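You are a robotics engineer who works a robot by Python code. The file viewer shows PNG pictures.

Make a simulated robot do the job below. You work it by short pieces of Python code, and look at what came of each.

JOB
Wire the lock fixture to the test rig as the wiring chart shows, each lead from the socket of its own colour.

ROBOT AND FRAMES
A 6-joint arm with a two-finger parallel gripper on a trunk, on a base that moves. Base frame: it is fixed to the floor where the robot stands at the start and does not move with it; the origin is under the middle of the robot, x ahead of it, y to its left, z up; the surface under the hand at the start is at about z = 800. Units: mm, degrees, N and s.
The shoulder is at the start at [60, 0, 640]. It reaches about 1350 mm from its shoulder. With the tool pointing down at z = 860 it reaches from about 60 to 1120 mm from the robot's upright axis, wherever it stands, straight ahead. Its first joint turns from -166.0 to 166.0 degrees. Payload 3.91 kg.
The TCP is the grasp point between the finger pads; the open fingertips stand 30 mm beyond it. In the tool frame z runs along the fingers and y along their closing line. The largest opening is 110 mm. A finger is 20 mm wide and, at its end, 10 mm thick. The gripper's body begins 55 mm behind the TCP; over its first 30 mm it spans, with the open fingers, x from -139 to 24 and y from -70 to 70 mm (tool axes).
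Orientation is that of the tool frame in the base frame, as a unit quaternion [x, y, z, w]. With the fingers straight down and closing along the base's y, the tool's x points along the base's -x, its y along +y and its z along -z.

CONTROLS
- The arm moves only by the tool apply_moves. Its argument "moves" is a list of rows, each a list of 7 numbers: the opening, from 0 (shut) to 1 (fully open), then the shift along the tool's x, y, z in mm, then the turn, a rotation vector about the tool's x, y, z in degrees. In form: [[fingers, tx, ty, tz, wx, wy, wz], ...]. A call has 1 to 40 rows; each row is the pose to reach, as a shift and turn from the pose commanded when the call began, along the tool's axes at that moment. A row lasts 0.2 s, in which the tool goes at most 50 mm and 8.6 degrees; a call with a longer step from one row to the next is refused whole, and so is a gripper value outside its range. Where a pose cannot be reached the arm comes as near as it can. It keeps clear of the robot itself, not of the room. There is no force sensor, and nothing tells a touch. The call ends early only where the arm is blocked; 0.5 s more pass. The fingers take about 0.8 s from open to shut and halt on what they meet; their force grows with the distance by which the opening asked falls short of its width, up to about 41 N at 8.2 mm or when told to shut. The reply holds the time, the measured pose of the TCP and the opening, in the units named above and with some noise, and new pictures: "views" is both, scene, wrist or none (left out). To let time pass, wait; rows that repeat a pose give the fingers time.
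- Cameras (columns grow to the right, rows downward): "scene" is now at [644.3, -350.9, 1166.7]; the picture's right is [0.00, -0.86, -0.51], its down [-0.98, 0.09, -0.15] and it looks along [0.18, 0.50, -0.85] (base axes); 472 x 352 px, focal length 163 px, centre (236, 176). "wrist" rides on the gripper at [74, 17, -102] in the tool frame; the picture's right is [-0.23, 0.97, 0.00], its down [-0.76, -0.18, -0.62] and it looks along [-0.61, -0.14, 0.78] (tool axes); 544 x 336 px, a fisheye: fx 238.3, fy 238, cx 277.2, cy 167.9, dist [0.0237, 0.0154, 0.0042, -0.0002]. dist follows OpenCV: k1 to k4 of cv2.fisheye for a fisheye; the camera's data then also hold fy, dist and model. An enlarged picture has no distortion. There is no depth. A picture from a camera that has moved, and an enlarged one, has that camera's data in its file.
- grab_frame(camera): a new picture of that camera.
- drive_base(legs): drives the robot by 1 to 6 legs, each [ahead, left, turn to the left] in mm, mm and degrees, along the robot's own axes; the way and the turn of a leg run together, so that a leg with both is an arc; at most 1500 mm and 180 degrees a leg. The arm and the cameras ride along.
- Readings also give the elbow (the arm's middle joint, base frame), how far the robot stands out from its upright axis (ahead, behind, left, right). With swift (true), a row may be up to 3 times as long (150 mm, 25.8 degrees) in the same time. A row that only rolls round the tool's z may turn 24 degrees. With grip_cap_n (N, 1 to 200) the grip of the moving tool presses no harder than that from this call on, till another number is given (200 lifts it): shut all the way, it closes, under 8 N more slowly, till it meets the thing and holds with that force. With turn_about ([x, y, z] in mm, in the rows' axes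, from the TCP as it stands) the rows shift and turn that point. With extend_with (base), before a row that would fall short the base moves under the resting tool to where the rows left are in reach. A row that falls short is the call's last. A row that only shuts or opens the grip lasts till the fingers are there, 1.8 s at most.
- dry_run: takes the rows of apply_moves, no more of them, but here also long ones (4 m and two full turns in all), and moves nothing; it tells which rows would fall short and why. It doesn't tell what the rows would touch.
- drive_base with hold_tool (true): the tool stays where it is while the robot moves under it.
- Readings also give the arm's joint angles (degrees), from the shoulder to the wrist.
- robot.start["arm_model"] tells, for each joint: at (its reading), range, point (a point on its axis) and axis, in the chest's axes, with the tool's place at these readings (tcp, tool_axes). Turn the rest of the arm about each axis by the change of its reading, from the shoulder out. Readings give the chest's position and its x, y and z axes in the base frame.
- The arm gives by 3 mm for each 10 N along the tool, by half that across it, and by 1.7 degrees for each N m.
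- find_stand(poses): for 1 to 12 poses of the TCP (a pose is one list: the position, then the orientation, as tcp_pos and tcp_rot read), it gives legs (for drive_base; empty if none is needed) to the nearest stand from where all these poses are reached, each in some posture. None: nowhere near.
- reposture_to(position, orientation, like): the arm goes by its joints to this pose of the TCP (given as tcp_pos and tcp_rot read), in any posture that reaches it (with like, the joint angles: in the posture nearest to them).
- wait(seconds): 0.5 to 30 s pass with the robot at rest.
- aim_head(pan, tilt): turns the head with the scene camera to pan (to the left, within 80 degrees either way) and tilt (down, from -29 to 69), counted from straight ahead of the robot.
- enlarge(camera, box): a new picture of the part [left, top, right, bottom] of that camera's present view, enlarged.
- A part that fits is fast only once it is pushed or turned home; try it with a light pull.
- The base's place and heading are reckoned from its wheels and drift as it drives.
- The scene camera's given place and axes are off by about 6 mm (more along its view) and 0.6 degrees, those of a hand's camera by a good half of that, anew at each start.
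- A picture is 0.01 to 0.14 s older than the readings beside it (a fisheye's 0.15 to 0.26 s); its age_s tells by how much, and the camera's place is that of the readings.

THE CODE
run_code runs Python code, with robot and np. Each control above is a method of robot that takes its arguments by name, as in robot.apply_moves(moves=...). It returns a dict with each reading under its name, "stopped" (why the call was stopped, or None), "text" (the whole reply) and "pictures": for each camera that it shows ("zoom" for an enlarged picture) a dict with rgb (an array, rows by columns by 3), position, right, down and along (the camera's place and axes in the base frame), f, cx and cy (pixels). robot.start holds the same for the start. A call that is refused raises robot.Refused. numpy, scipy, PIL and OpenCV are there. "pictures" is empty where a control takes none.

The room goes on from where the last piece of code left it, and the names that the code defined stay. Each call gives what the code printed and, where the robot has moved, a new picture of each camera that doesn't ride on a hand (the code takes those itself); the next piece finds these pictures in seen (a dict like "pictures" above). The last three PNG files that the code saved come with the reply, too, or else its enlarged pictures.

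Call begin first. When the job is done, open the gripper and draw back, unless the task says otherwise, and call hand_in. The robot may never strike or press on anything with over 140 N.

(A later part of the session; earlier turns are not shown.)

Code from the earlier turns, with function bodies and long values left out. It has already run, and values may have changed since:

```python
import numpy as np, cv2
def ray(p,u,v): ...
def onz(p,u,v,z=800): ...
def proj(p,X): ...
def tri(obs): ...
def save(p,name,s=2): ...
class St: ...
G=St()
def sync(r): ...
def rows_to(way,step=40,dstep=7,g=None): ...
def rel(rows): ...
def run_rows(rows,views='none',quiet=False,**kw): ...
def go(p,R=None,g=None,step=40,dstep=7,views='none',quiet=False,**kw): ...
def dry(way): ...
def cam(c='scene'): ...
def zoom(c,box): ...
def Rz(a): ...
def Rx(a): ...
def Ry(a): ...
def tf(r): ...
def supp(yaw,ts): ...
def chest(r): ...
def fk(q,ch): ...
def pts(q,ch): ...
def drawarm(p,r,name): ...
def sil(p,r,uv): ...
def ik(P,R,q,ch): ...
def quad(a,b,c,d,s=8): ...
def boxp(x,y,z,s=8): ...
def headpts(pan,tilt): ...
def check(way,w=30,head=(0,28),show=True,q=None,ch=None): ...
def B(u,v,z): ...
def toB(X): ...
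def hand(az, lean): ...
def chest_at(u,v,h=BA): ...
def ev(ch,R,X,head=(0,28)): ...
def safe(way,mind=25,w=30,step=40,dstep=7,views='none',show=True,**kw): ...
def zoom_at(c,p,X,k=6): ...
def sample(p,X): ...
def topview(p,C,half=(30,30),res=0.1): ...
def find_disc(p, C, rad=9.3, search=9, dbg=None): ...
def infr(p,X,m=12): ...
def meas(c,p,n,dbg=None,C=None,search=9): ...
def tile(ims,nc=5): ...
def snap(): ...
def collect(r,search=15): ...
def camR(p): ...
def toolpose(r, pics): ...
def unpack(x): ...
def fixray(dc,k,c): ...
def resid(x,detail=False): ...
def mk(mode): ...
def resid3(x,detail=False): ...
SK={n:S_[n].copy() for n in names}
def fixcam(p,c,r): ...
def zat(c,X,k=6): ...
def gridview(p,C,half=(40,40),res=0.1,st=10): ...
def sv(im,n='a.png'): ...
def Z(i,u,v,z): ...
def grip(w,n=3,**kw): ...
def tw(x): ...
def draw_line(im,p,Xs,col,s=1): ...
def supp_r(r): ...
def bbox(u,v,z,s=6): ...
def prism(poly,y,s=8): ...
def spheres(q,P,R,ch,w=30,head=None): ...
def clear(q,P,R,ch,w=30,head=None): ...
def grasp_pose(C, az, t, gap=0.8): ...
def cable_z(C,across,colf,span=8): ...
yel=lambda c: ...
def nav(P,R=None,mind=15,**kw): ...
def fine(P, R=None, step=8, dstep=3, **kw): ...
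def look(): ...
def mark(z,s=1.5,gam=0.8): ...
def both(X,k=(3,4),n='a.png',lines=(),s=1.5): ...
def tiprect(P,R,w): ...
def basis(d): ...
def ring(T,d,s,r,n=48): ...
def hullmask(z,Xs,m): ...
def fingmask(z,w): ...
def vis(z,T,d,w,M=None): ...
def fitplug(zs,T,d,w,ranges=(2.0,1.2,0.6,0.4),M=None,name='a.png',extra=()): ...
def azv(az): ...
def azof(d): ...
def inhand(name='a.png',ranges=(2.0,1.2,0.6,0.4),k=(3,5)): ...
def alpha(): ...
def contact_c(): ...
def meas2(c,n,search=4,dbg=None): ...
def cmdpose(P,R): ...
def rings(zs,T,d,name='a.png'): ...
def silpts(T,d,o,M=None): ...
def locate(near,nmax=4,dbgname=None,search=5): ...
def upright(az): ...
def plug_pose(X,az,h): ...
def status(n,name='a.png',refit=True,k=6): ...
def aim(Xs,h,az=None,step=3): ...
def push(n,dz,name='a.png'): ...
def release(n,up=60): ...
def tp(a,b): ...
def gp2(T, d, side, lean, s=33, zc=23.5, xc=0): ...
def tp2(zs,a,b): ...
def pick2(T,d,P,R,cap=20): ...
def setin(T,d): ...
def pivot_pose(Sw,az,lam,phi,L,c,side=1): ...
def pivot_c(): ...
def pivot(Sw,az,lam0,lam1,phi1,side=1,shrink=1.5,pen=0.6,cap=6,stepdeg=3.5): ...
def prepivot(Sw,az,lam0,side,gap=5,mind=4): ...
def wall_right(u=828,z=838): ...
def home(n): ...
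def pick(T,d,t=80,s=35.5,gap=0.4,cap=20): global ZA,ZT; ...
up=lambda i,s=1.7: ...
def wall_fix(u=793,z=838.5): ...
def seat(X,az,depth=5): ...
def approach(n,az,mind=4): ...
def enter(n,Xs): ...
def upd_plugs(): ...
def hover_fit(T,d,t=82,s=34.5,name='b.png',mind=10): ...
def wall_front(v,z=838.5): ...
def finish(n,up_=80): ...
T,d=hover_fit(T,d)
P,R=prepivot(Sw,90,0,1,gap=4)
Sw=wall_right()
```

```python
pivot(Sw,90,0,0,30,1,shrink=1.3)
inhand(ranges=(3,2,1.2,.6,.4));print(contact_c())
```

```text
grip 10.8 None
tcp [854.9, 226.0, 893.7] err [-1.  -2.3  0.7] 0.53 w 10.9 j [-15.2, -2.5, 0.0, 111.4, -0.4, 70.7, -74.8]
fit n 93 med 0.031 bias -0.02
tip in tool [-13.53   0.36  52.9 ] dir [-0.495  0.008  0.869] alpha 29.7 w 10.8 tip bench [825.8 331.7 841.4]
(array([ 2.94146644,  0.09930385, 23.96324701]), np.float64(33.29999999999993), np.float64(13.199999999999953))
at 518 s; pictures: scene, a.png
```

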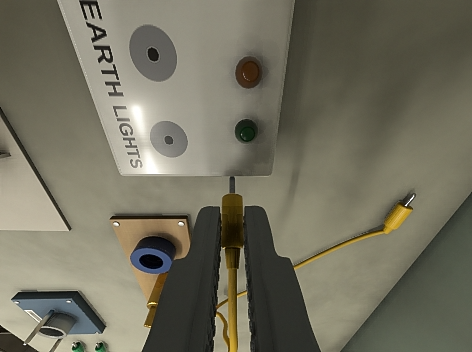

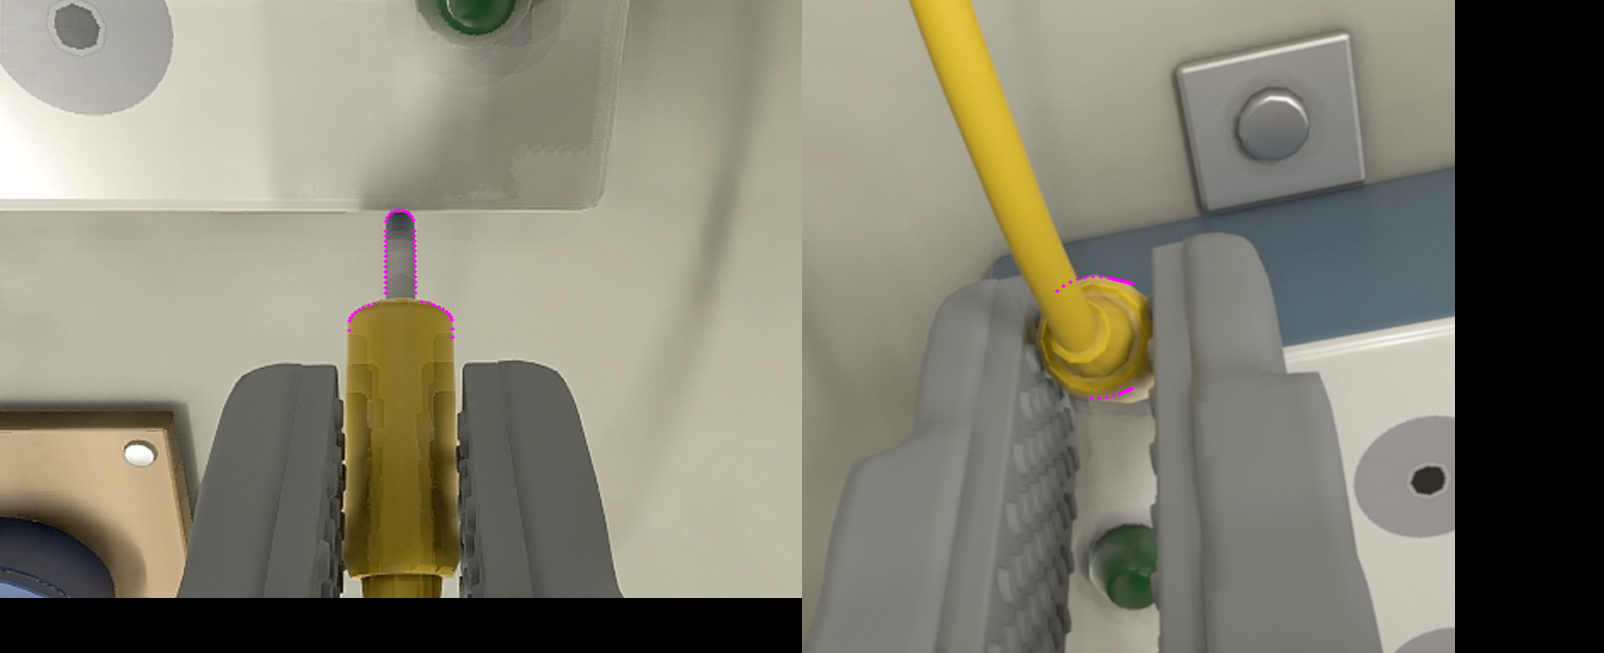

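```python
Sw=tw(G.Tt-G.dt*1.75)
pivot(Sw,90,0,3,0,1,shrink=1,pen=.3)
run_rows(rows_to([(G.pos-azv(90)*9,None),(G.pos-azv(90)*9+[0,0,26],None)],5))
grip(0,3,grip_cap_n=20)
inhand(ranges=(3,2,1.2,.6,.4));print(contact_c());rings(G.zs,tw(G.Tt),G.Rm.apply(G.dt),'b.png');save(G.W,'c.png',2)
```

```text
grip 10.8 None
tcp [857.6, 245.4, 894.8] err [-0.  -0.9 -1.1] 0.26 w 10.9 j [-17.9, -1.6, 0.0, 110.3, -3.0, 72.0, -70.9]
tcp [857.0, 238.5, 920.6] err [ 0.4  1.1 -1.3] 0.17 w 10.8 j [-17.1, -2.5, 0.0, 108.4, -2.6, 74.5, -72.0]
grip 10.8 None
fit n 82 med 0.092 bias -0.02
tip in tool [ 2.39  0.28 56.35] dir [-0.068  0.003  0.998] alpha 3.9 w 10.8 tip bench [826.1 324.7 864.3]
(array([ 4.6671487 ,  0.18597286, 23.07953032]), np.float64(33.34999999999994), np.float64(13.099999999999952))
at 526 s; pictures: scene, a.png, b.png, c.png
```

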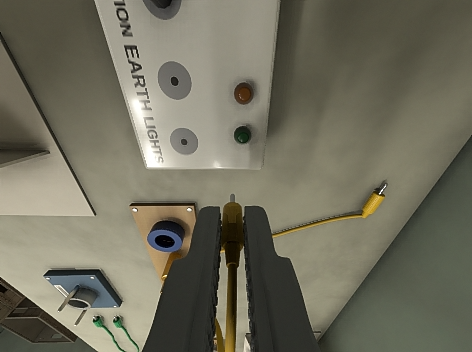

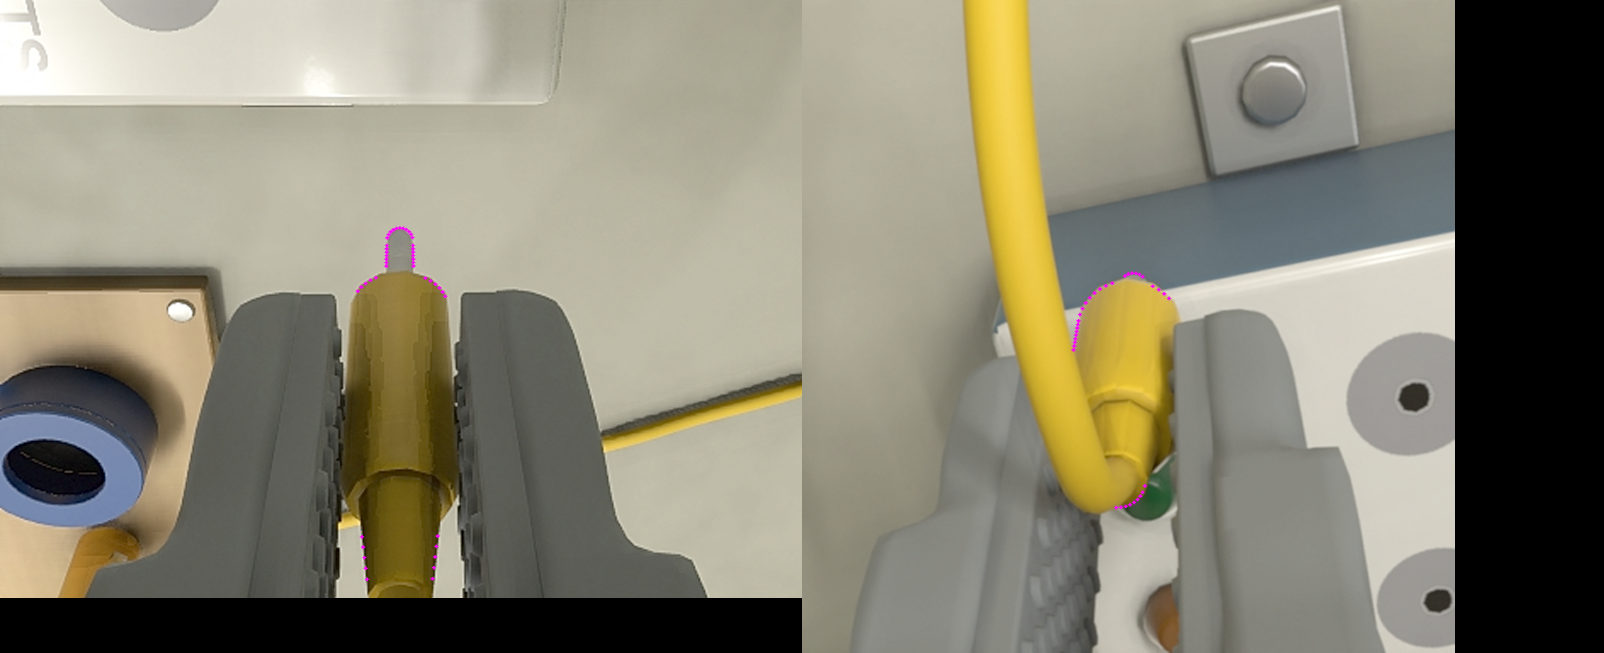

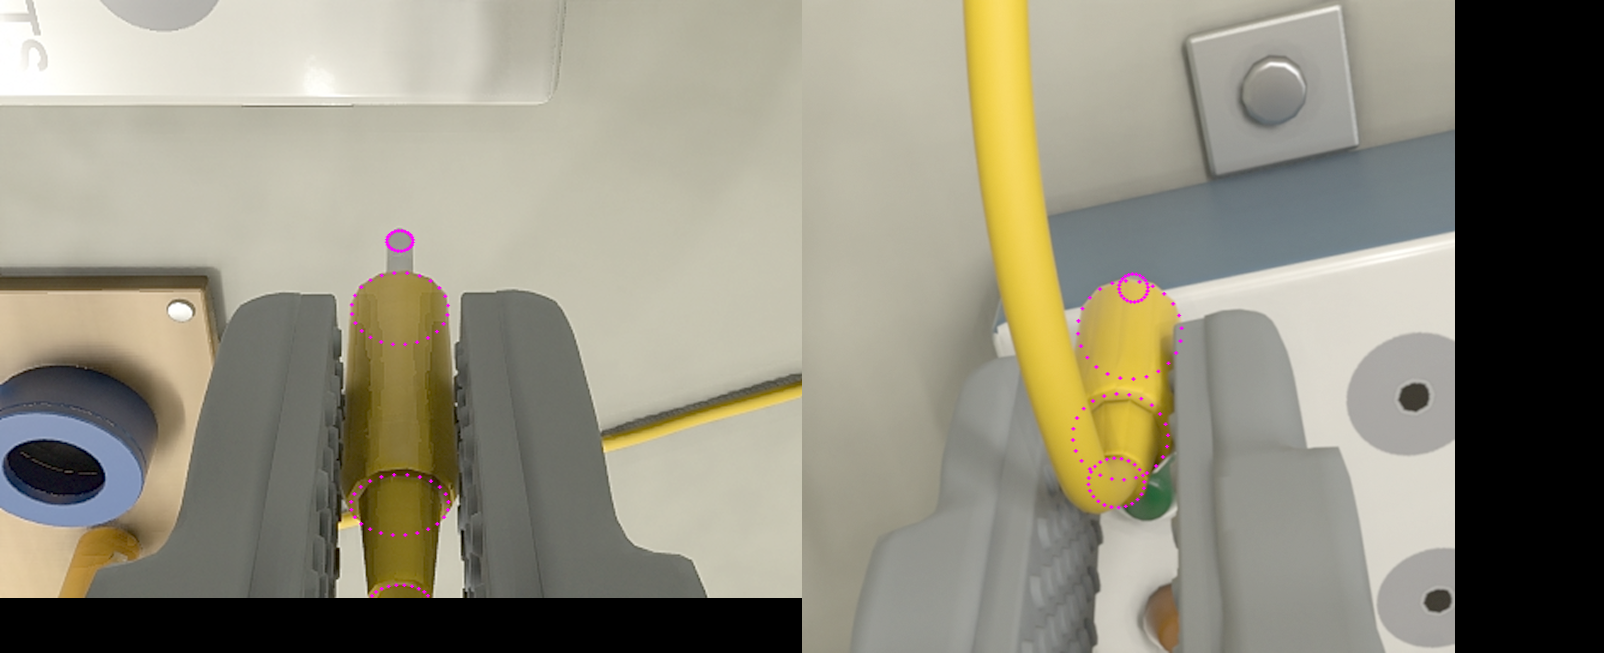

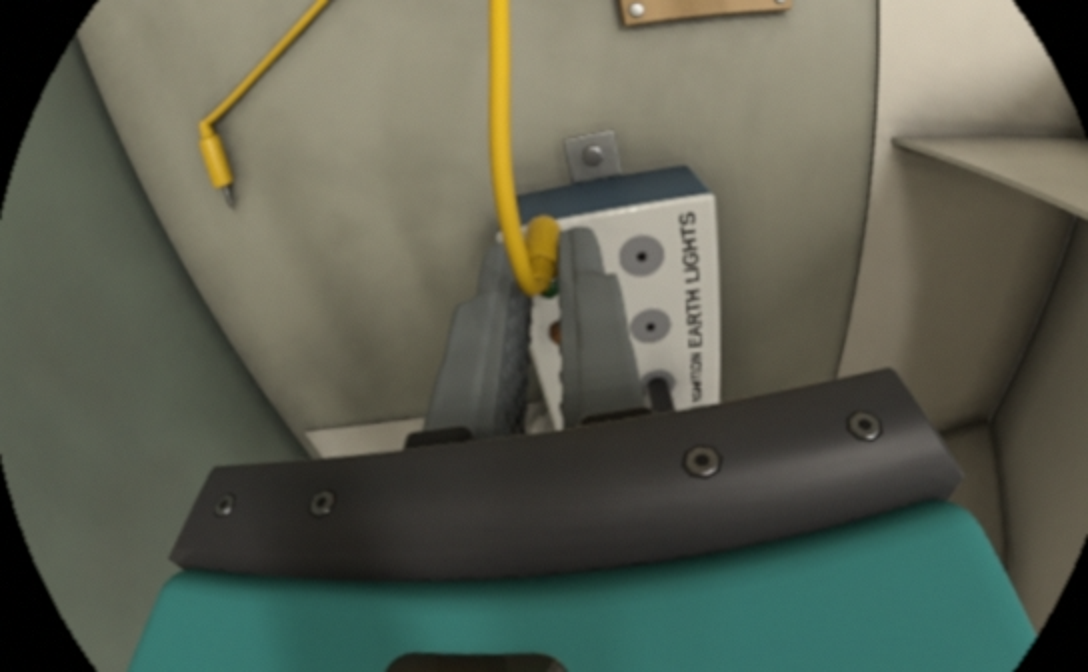

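```python
grip(0,3,grip_cap_n=200)
nav(B(850,330,1000),hand(90,3),step=15)
nav(B(850,380,1090),hand(90,3),step=15)
look();save(G.W,'a.png',2);save(G.S,'b.png',2)
```

```text
grip 10.6 None
rows 5 unreach 0 q [-16.  -1.   0.  99.  -3.  83. -73.] [(55, ('fing', 'rig'), 0), (80, ('fore', 'wchart'), 0), (88, ('head', 'plugs'), 0), (90, ('fing', 'plugs'), 0)]
tcp [881.1, 237.7, 999.0] err [ 0.4  1.4 -1. ] 0.14 w 10.6 j [-16.7, -1.1, 0.0, 98.8, -3.0, 83.0, -72.8]
rows 6 unreach 0 q [-21.   1.   0.  87.  -3.  93. -69.] [(98, ('upper', 'wchart'), 5), (104, ('head', 'ichart'), 0), (124, ('fore', 'fchart'), 0), (124, ('fore', 'fix'), 0)]
tcp [886.7, 286.4, 1089.3] err [ 0.6  0.4 -0.7] 0.19 w 10.6 j [-21.2, 0.7, 0.0, 87.3, -3.0, 92.9, -68.7]
at 531 s; pictures: scene, a.png, b.png
```

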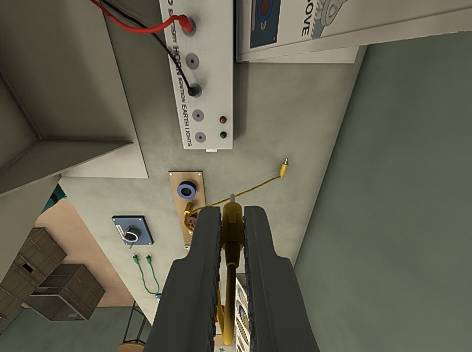

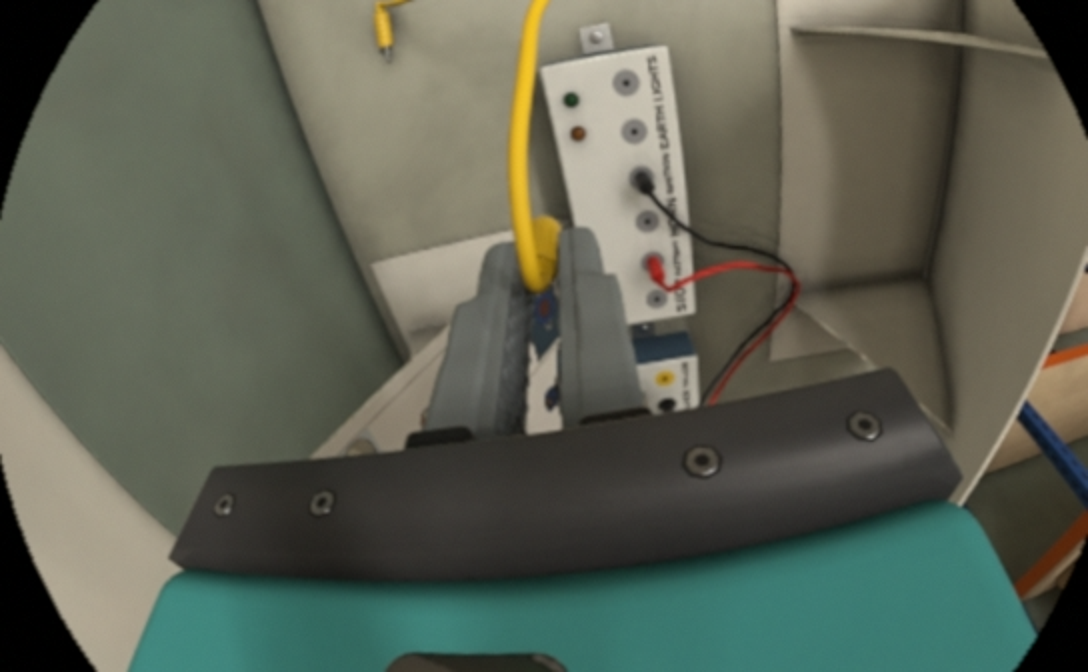

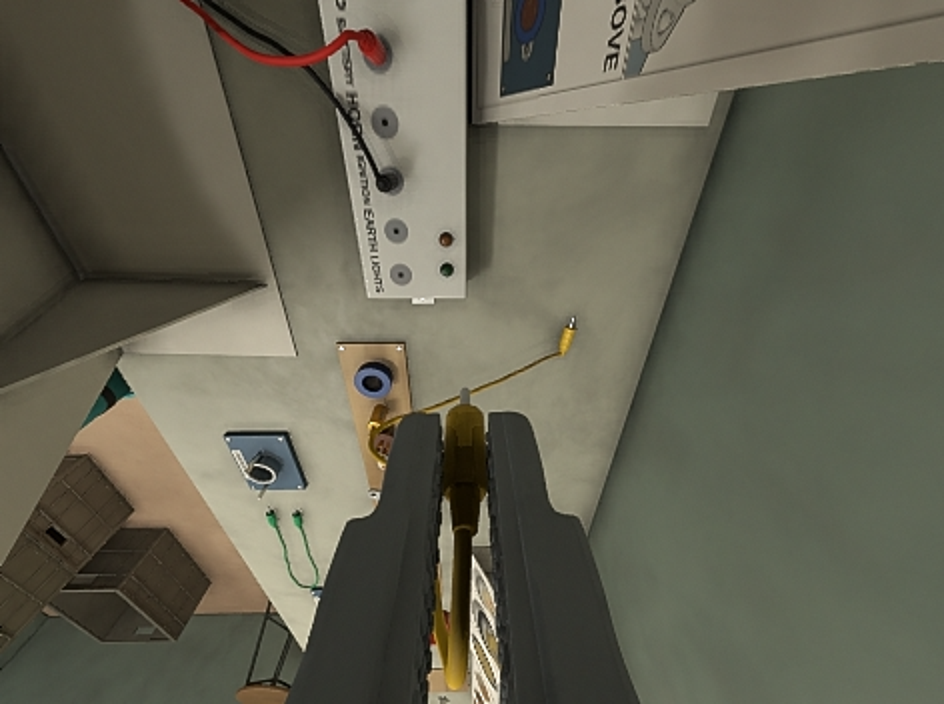

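```python
nav(B(840,536,1090),hand(90,3),step=12)
look();save(G.S,'a.png',2)
nav(B(815,536,1000),hand(90,3),step=10)
look();save(G.W,'c.png',2);save(G.S,'b.png',2)
```

```text
rows 8 unreach 0 q [-34.   7.   0.  80.  -2.  94. -56.] [(78, ('upper', 'wchart'), 7), (124, ('fore', 'fchart'), 0), (124, ('fore', 'fix'), 0), (124, ('fore', 'gus'), 0)]
tcp [891.6, 442.3, 1089.0] err [-1.4  0.2 -1. ] 0.25 w 10.6 j [-34.2, 7.0, 0.0, 80.1, -2.7, 94.5, -55.8]
rows 5 unreach 0 q [-35.   5.   0.  92.  -2.  85. -54.] [(80, ('upper', 'wchart'), 0), (91, ('fing', 'plugs'), 4), (111, ('body', 'ichart'), 4), (114, ('fing', 'fix'), 4)]
tcp [868.1, 444.4, 999.5] err [-0.  -0.4 -0.5] 0.19 w 10.6 j [-35.4, 4.6, 0.0, 92.4, -2.6, 84.6, -54.2]
at 538 s; pictures: scene, a.png, c.png, b.png
```

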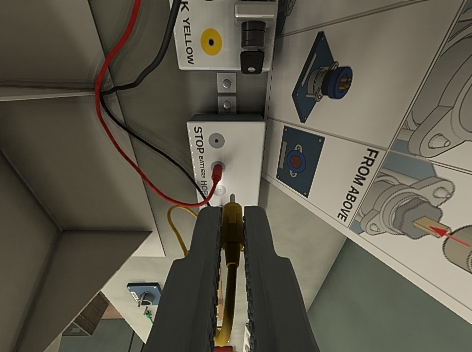

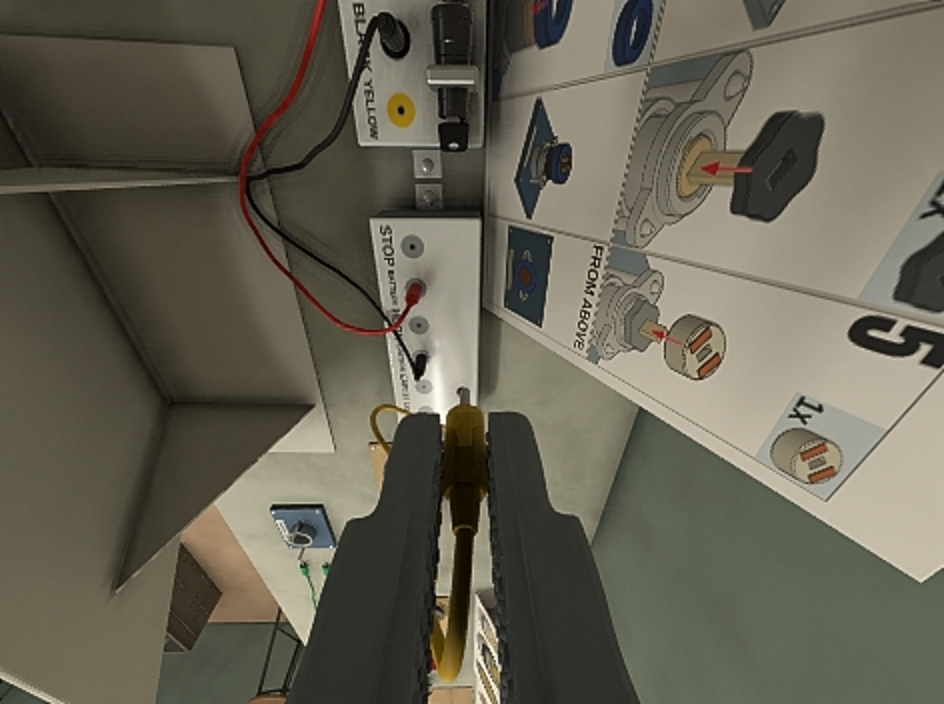

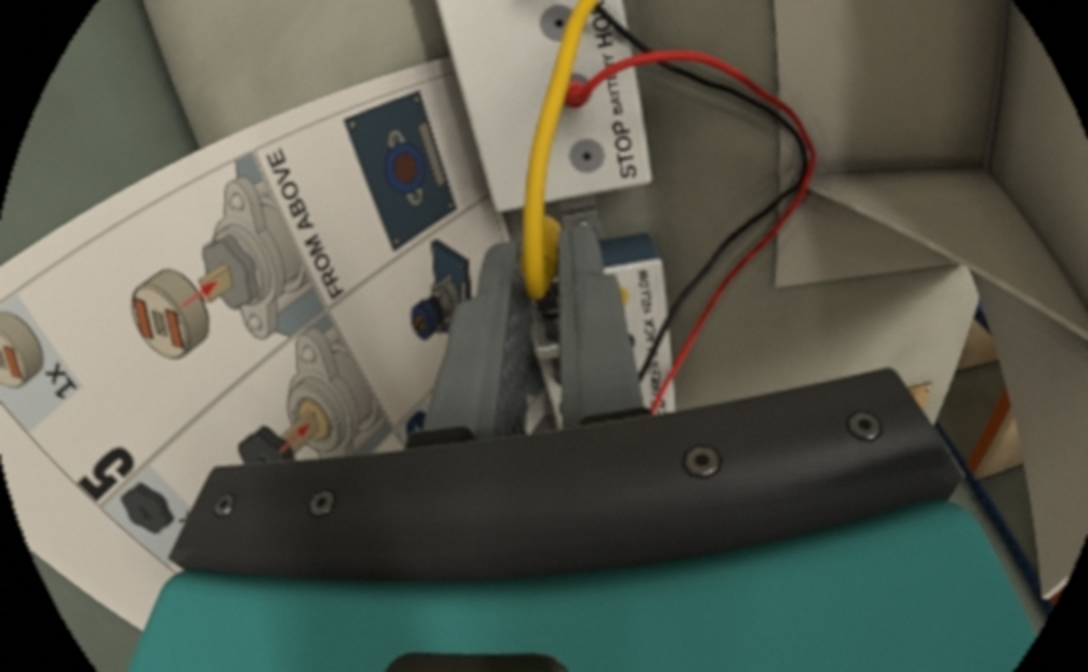

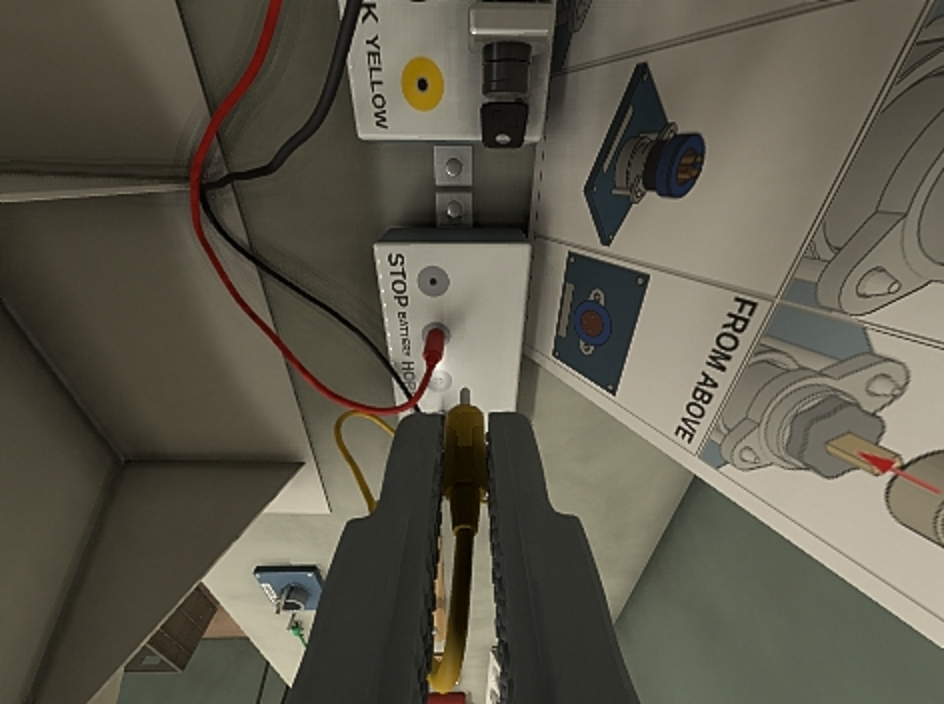

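```python
inhand(ranges=(1.5,.8,.4),name=None);G.off=np.zeros(3);locate('STOP')
Xs=approach('STOP',90)
```

```text
fit n 79 med 0.07 bias 0.02
tip in tool [ 2.4   0.24 56.24] dir [-0.064  0.003  0.998] alpha 3.6 w 10.6 tip bench [814.8 530.2 943.4]
locate [('STOP', 's', 120, 9.6), ('HORN', 's', 77, 9.6), ('YELLOW', 's', 120, 9.61), ('STOP', 'w', 120, 9.58)] off [0.34 0.31 0.14] [-0.01  0.   -0.01] sd [0.06 0.06 0.2 ] rms 0.08
rows 4 unreach 0 q [-37.   4.   0. 100.  -3.  77. -52.] [(29, ('fing', 'plugs'), 3), (50, ('fing', 'rig'), 3), (63, ('fing', 'fix'), 3), (66, ('fore', 'wchart'), 3)]
tcp [849.0, 451.9, 927.5] err [-0.9 -0.9  1.3] 0.22 w 10.6 j [-36.9, 4.3, 0.0, 100.4, -3.1, 77.4, -52.2]
rows 1 unreach 0 q [-37.   5.   0. 102.  -3.  76. -52.] [(25, ('fing', 'plugs'), 0), (34, ('fing', 'rig'), 0), (56, ('fore', 'wchart'), 0), (60, ('fing', 'fix'), 0)]
tcp [848.2, 451.6, 911.0] err [-1.7 -1.2  0.8] 0.27 w 10.6 j [-36.9, 4.6, 0.0, 101.8, -3.1, 75.7, -52.1]
fit n 72 med 0.06 bias 0.0
tip in tool [ 2.4   0.26 56.22] dir [-0.068  0.003  0.998] alpha 3.9 w 10.6 tip bench [794.1 534.5 855.1]
locate [('STOP', 's', 112, 9.76), ('YELLOW', 's', 81, 9.77), ('STOP', 'w', 66, 9.68)] off [-1.38 -0.23  1.75] [ 0.01 -0.   -0.04] sd [0.06 0.1  0.16] rms 0.09
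STOP tip-socket (u,v,z) [-0.16 -1.    7.32] tilt [-0.21  0.23]
tcp [849.1, 452.9, 905.7] err [-0.9 -1.2  0.4] 0.27 w 10.6 j [-37.1, 4.7, 0.0, 102.2, -3.4, 74.9, -51.7]
fit n 76 med 0.065 bias 0.02
tip in tool [ 2.38  0.22 56.28] dir [-0.063  0.     0.998] alpha 3.6 w 10.6 tip bench [795.3 535.9 849.7]
locate [('STOP', 's', 105, 9.58), ('YELLOW', 's', 83, 9.56), ('STOP', 'w', 68, 9.57)] off [-0.4  -0.49  1.43] [-0.    0.    0.07] sd [0.12 0.11 0.23] rms 0.16
STOP tip-socket (u,v,z) [0.13 0.73 2.21] tilt [ 0.42 -0.2 ]
at 543 s; pictures: scene, c.png, b.png
```

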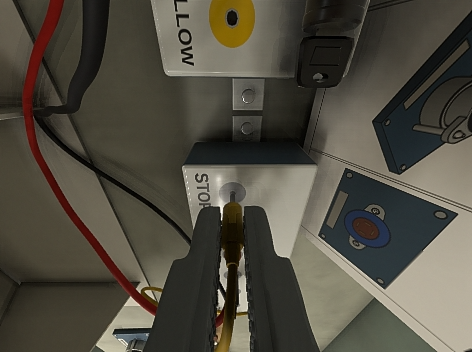

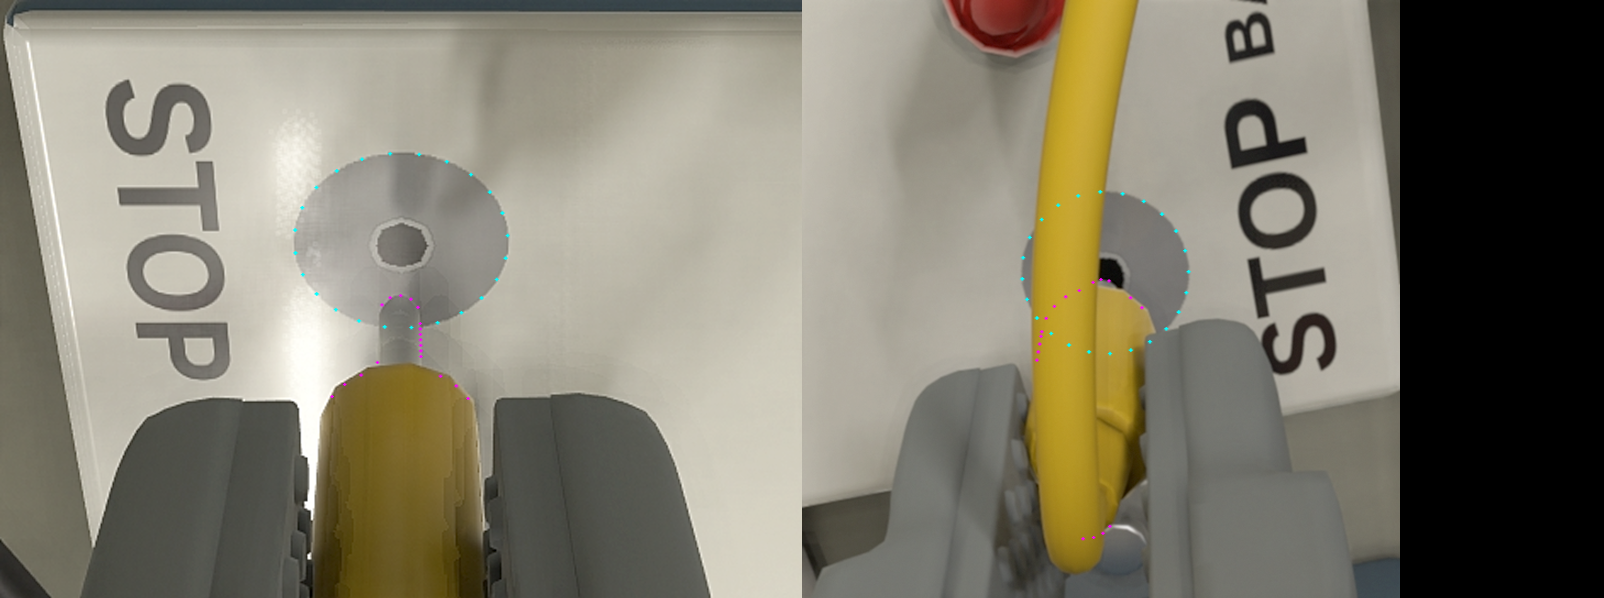

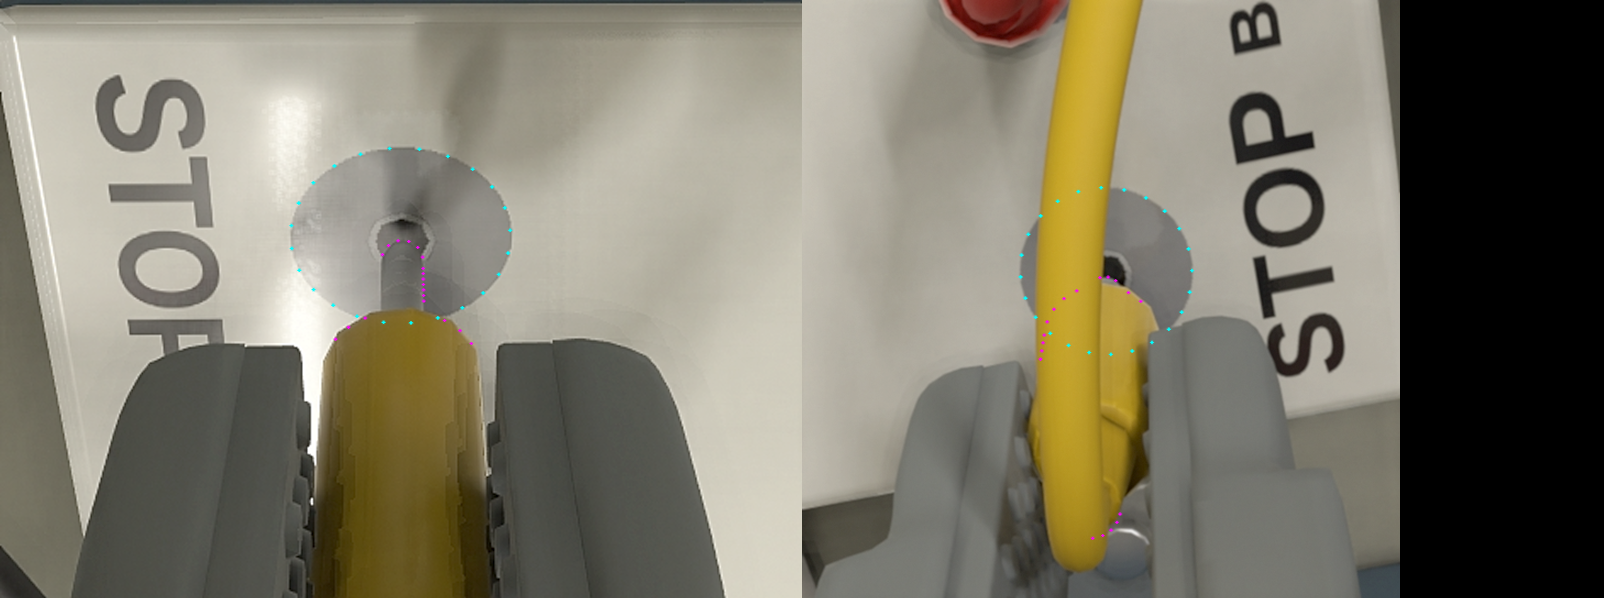

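```python
Xs=enter('STOP',Xs)
```

```text
tcp [848.6, 452.6, 898.5] err [-1.2 -0.8  1.4] 0.27 w 10.6 j [-37.1, 4.8, 0.0, 102.8, -3.5, 74.2, -51.7]
fit n 76 med 0.074 bias 0.02
tip in tool [ 2.7   0.24 56.63] dir [-0.059  0.001  0.998] alpha 3.4 w 10.6 tip bench [795.  535.2 842.1]
locate [('STOP', 's', 91, 9.51), ('STOP', 'w', 61, 9.54)] off [-0.62 -0.32  0.6 ] [0. 0. 0.] sd [0.13 0.16 0.25] rms 0.06
STOP tip-socket (u,v,z) [-0.02 -0.22 -4.59] tilt [ 0.38 -0.38]
at 545 s; pictures: scene, a.png
```

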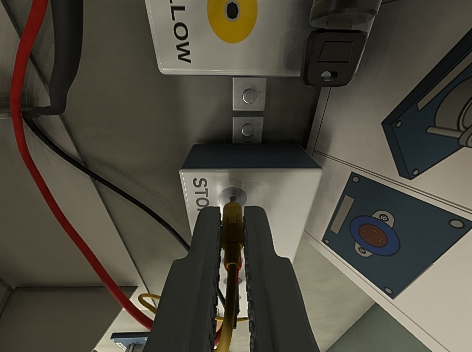

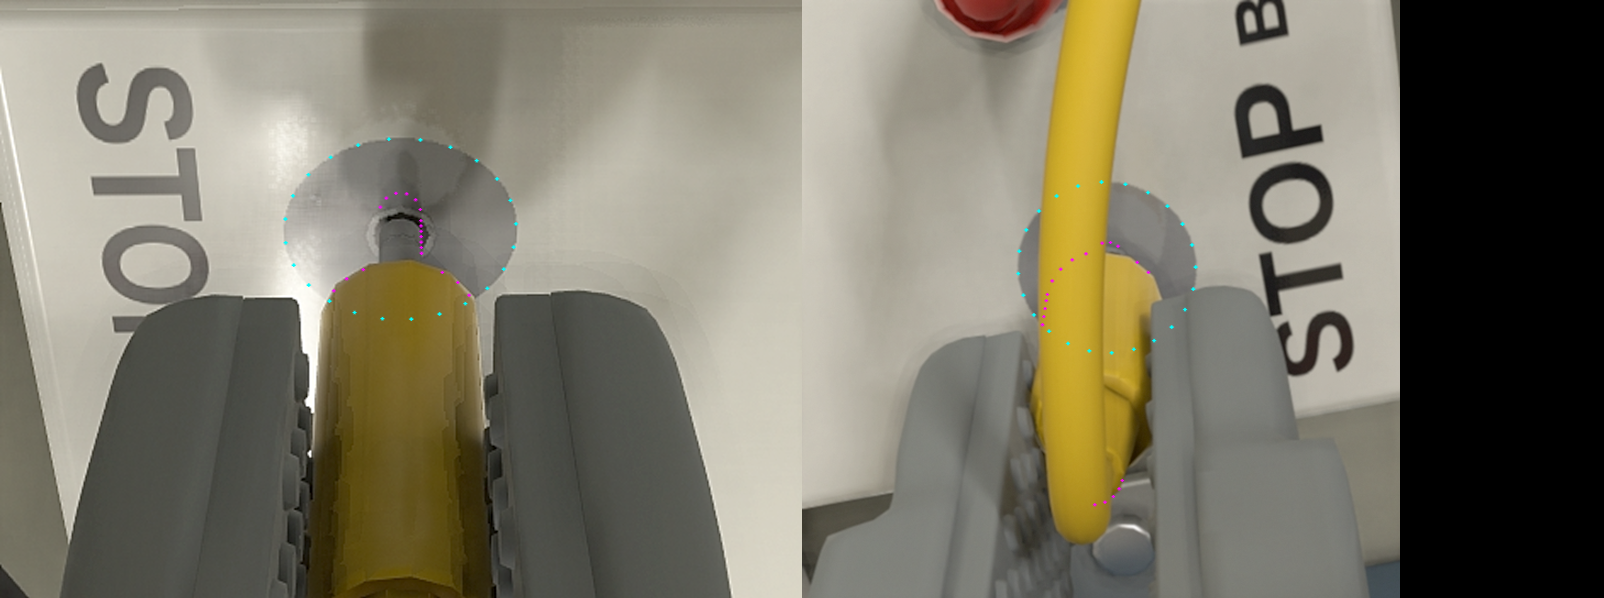

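```python
finish('STOP',90)
```

```text
tcp [849.2, 454.4, 889.1] err [-0.6  1.   7. ] 0.28 w 10.6 j [-37.1, 5.1, 0.0, 103.5, -3.6, 73.2, -51.6]
fit n 54 med 0.047 bias 0.06
tip in tool [ 1.650e+00 -2.000e-02  5.617e+01] dir [-0.088 -0.007  0.996] alpha 5.1 w 10.6 tip bench [795.7 538.  833.2]
Traceback (most recent call last):
  File "code56", line 3, in push
    go(G.pos+[0,0,-dz],step=1.5);return status(n,name)
                                        ~~~~~~^^^^^^^^
  File "code53", line 11, in status
    Xs=locate(n);T=tw(G.Tt);d=G.Rm.apply(G.dt)
  File "code52", line 33, in locate
    f=least_squares(rs,np.r_[G.off,0,0,0],loss='soft_l1');sd=np.sqrt(np.diag(np.linalg.inv(f.jac.T@f.jac)))
  File "code52", line 32, in rs
    return np.r_[np.concatenate(o_),x[:3]/3,x[3:]/0.15]
                 ~~~~~~~~~~~~~~^^^^
ValueError: need at least one array to concatenate
at 547 s; pictures: scene, 1202_zoom.png, 1203_zoom.png, 1204_zoom.png
```

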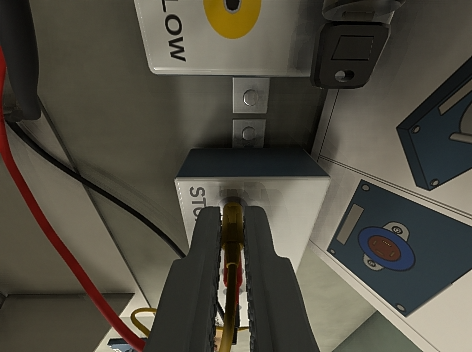

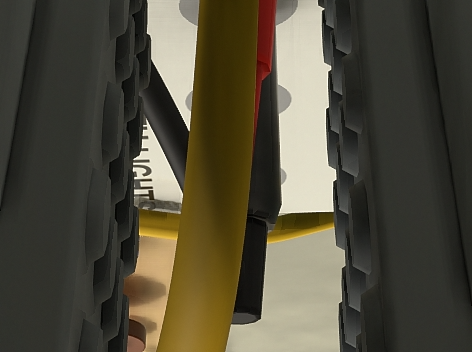

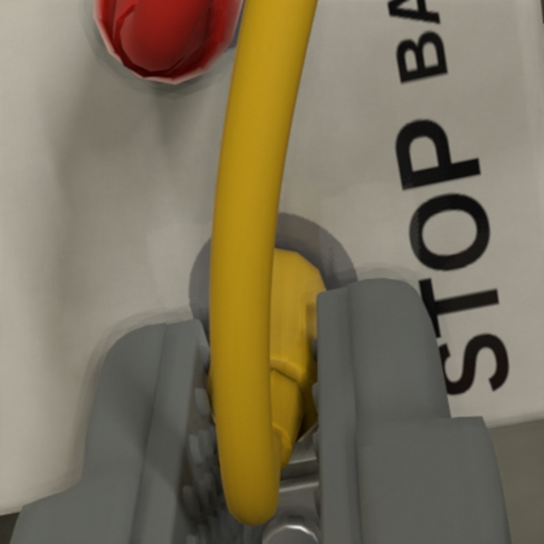

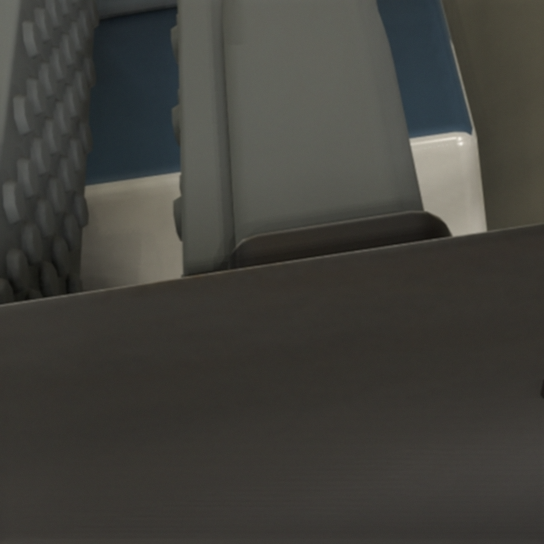

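```python
_loc0=locate
def locate(near,**kw):
    try: return _loc0(near,**kw)
    except ValueError:
        print('no disc seen; offset kept');return SK[near]+G.off
z0=G.P[2]
push('STOP',3,'b.png');print('moved',G.P[2]-z0)
lag=G.P[2]-G.pos[2]
go(G.pos+[0,0,lag+1.3],step=2);status('STOP','a.png');print('after pull',G.P[2]-z0)
```

```text
tcp [849.2, 454.5, 889.1] err [-0.6  1.1 10. ] 0.28 w 10.6 j [-37.1, 5.1, 0.0, 103.5, -3.6, 73.2, -51.6]
fit n 56 med 0.048 bias 0.02
tip in tool [ 1.64  0.13 56.1 ] dir [-0.088 -0.003  0.996] alpha 5.1 w 10.6 tip bench [795.6 538.  833.2]
no disc seen; offset kept
STOP tip-socket (u,v,z) [  0.56   2.58 -13.5 ] tilt [0.71 1.03]
moved -0.10000000000002274
tcp [849.4, 454.4, 889.1] err [-0.4  1.  -1.2] 0.2 w 10.6 j [-37.1, 5.1, 0.0, 103.5, -3.5, 73.4, -51.7]
fit n 66 med 0.075 bias 0.02
tip in tool [ 3.27 -0.33 57.08] dir [-0.04  -0.009  0.999] alpha 2.3 w 10.6 tip bench [796.2 536.4 832.4]
no disc seen; offset kept
STOP tip-socket (u,v,z) [  1.16   1.06 -14.29] tilt [ 0.94 -1.47]
after pull 0.0
at 550 s; pictures: scene, b.png, a.png
```

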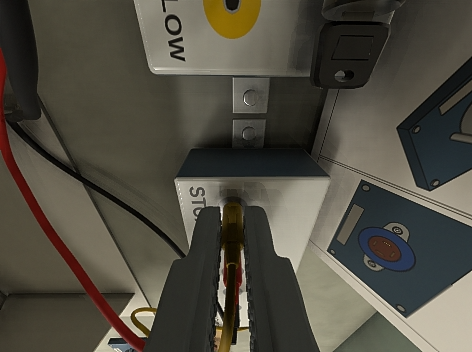

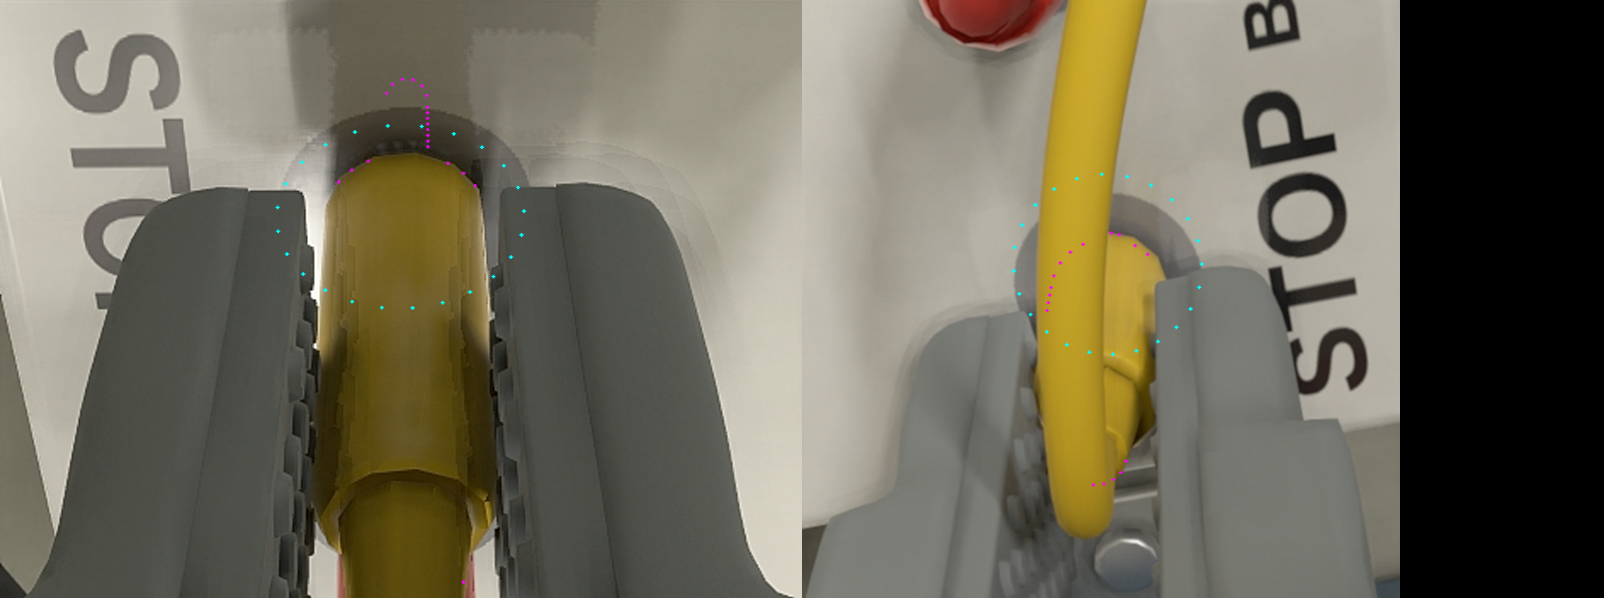

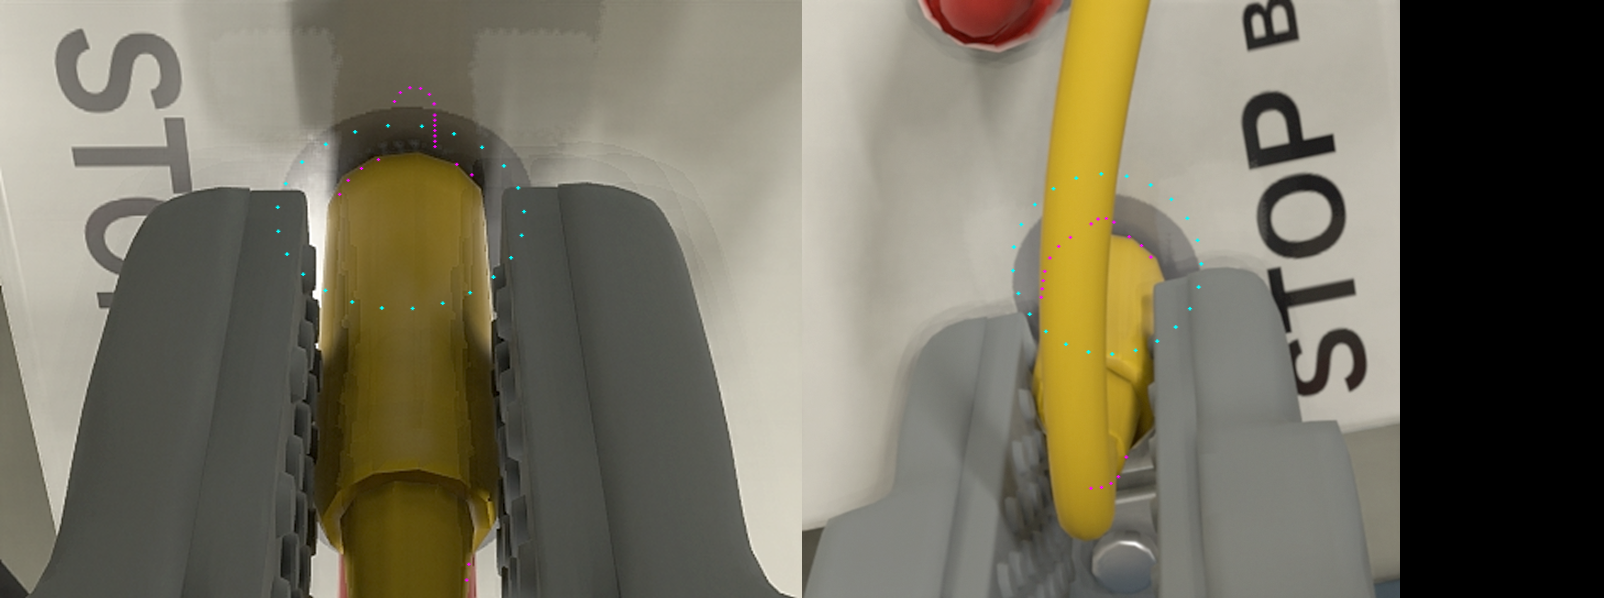

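```python
release('STOP',90);upd_plugs();grip(110,4)
nav(B(850,420,1070),hand(45,0),step=25)
look();save(G.S,'a.png',2.4);save(G.W,'b.png',2)
```

```text
grip 16.3 None
tcp [850.2, 468.6, 978.5] err [-1.2  0.4 -0.3] 0.27 w 16.3 j [-38.2, 4.5, 0.0, 94.8, -3.3, 82.6, -51.2]
grip 109.8 None
rows 10 unreach 0 q [-23.   2.   0.  88.   0.  90. -21.] [(71, ('fing', 'ichart'), 1), (81, ('head', 'ichart'), 9), (87, ('fing', 'plugs'), 0), (88, ('upper', 'wchart'), 0)]
tcp [890.3, 326.2, 1068.7] err [-0.1  0.5 -1.3] 0.39 w 109.8 j [-23.7, 1.6, 0.0, 88.4, 0.1, 90.0, -21.3]
at 560 s; pictures: scene, a.png, b.png
```

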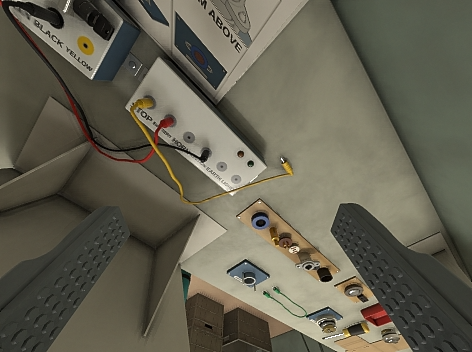

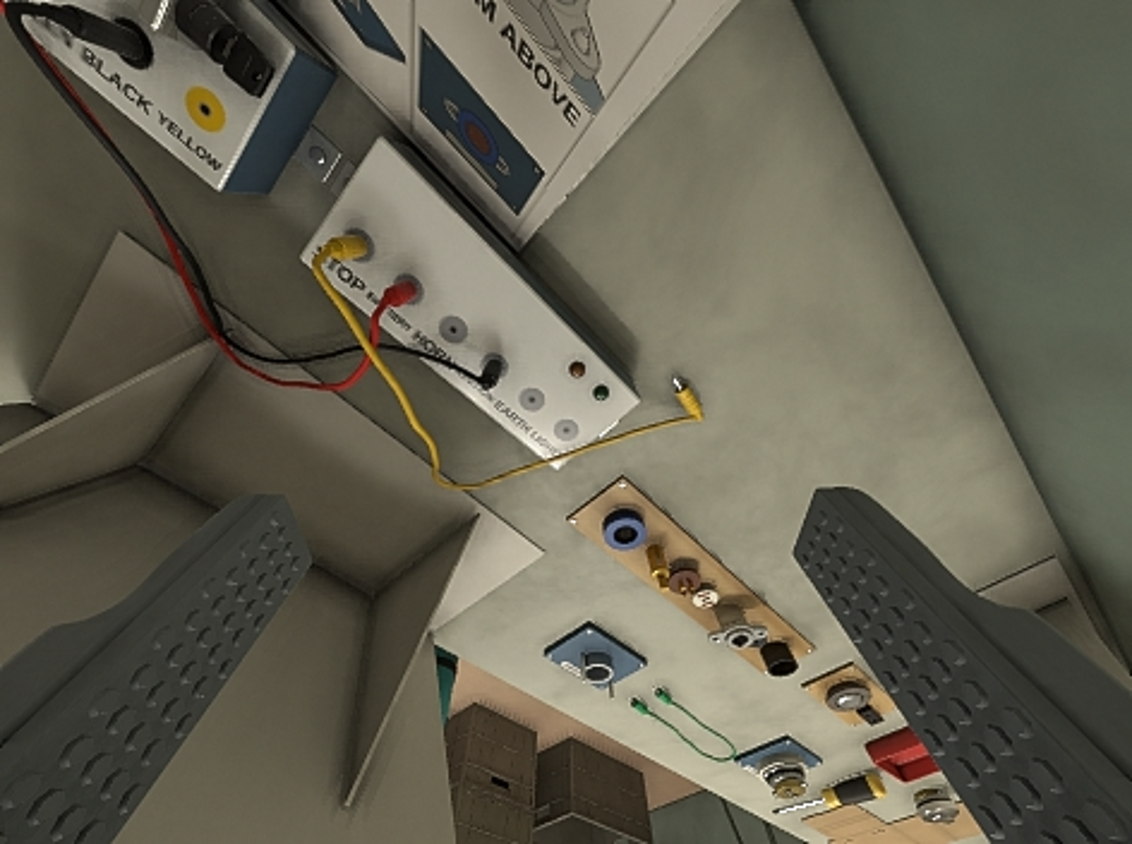

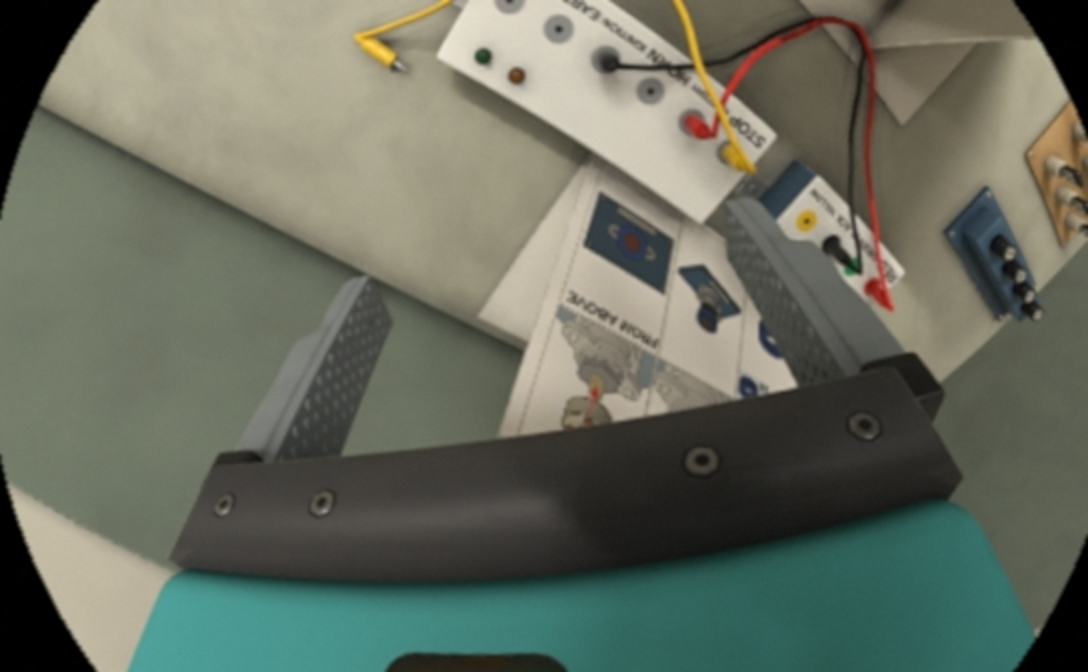

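```python
X=onz(G.S,683/2.4,395/2.4,807);print(toB(X))
grip(26)
nav(B(880,290,940),hand(75,-8),step=20)
look()
sv(tile([gridview(G.S,B(*toB(X)[:2],807),(50,50),0.14),gridview(G.W,B(*toB(X)[:2],807),(50,50),0.14)],2),'a.png')
```

```text
[872.42215947 296.5799914  807.        ]
grip 26.2 None
rows 10 unreach 0 q [ -8.   0.   0. 104.   8.  73. -68.] [(71, ('fing', 'rig'), 9), (73, ('head', 'ichart'), 2), (91, ('fore', 'wchart'), 9), (97, ('upper', 'wchart'), 0)]
tcp [905.1, 191.5, 940.2] err [-1.1 -1.8  0.2] 0.14 w 26.2 j [-8.6, -0.2, 0.0, 104.2, 7.5, 72.7, -68.1]
at 564 s; pictures: scene, a.png
```

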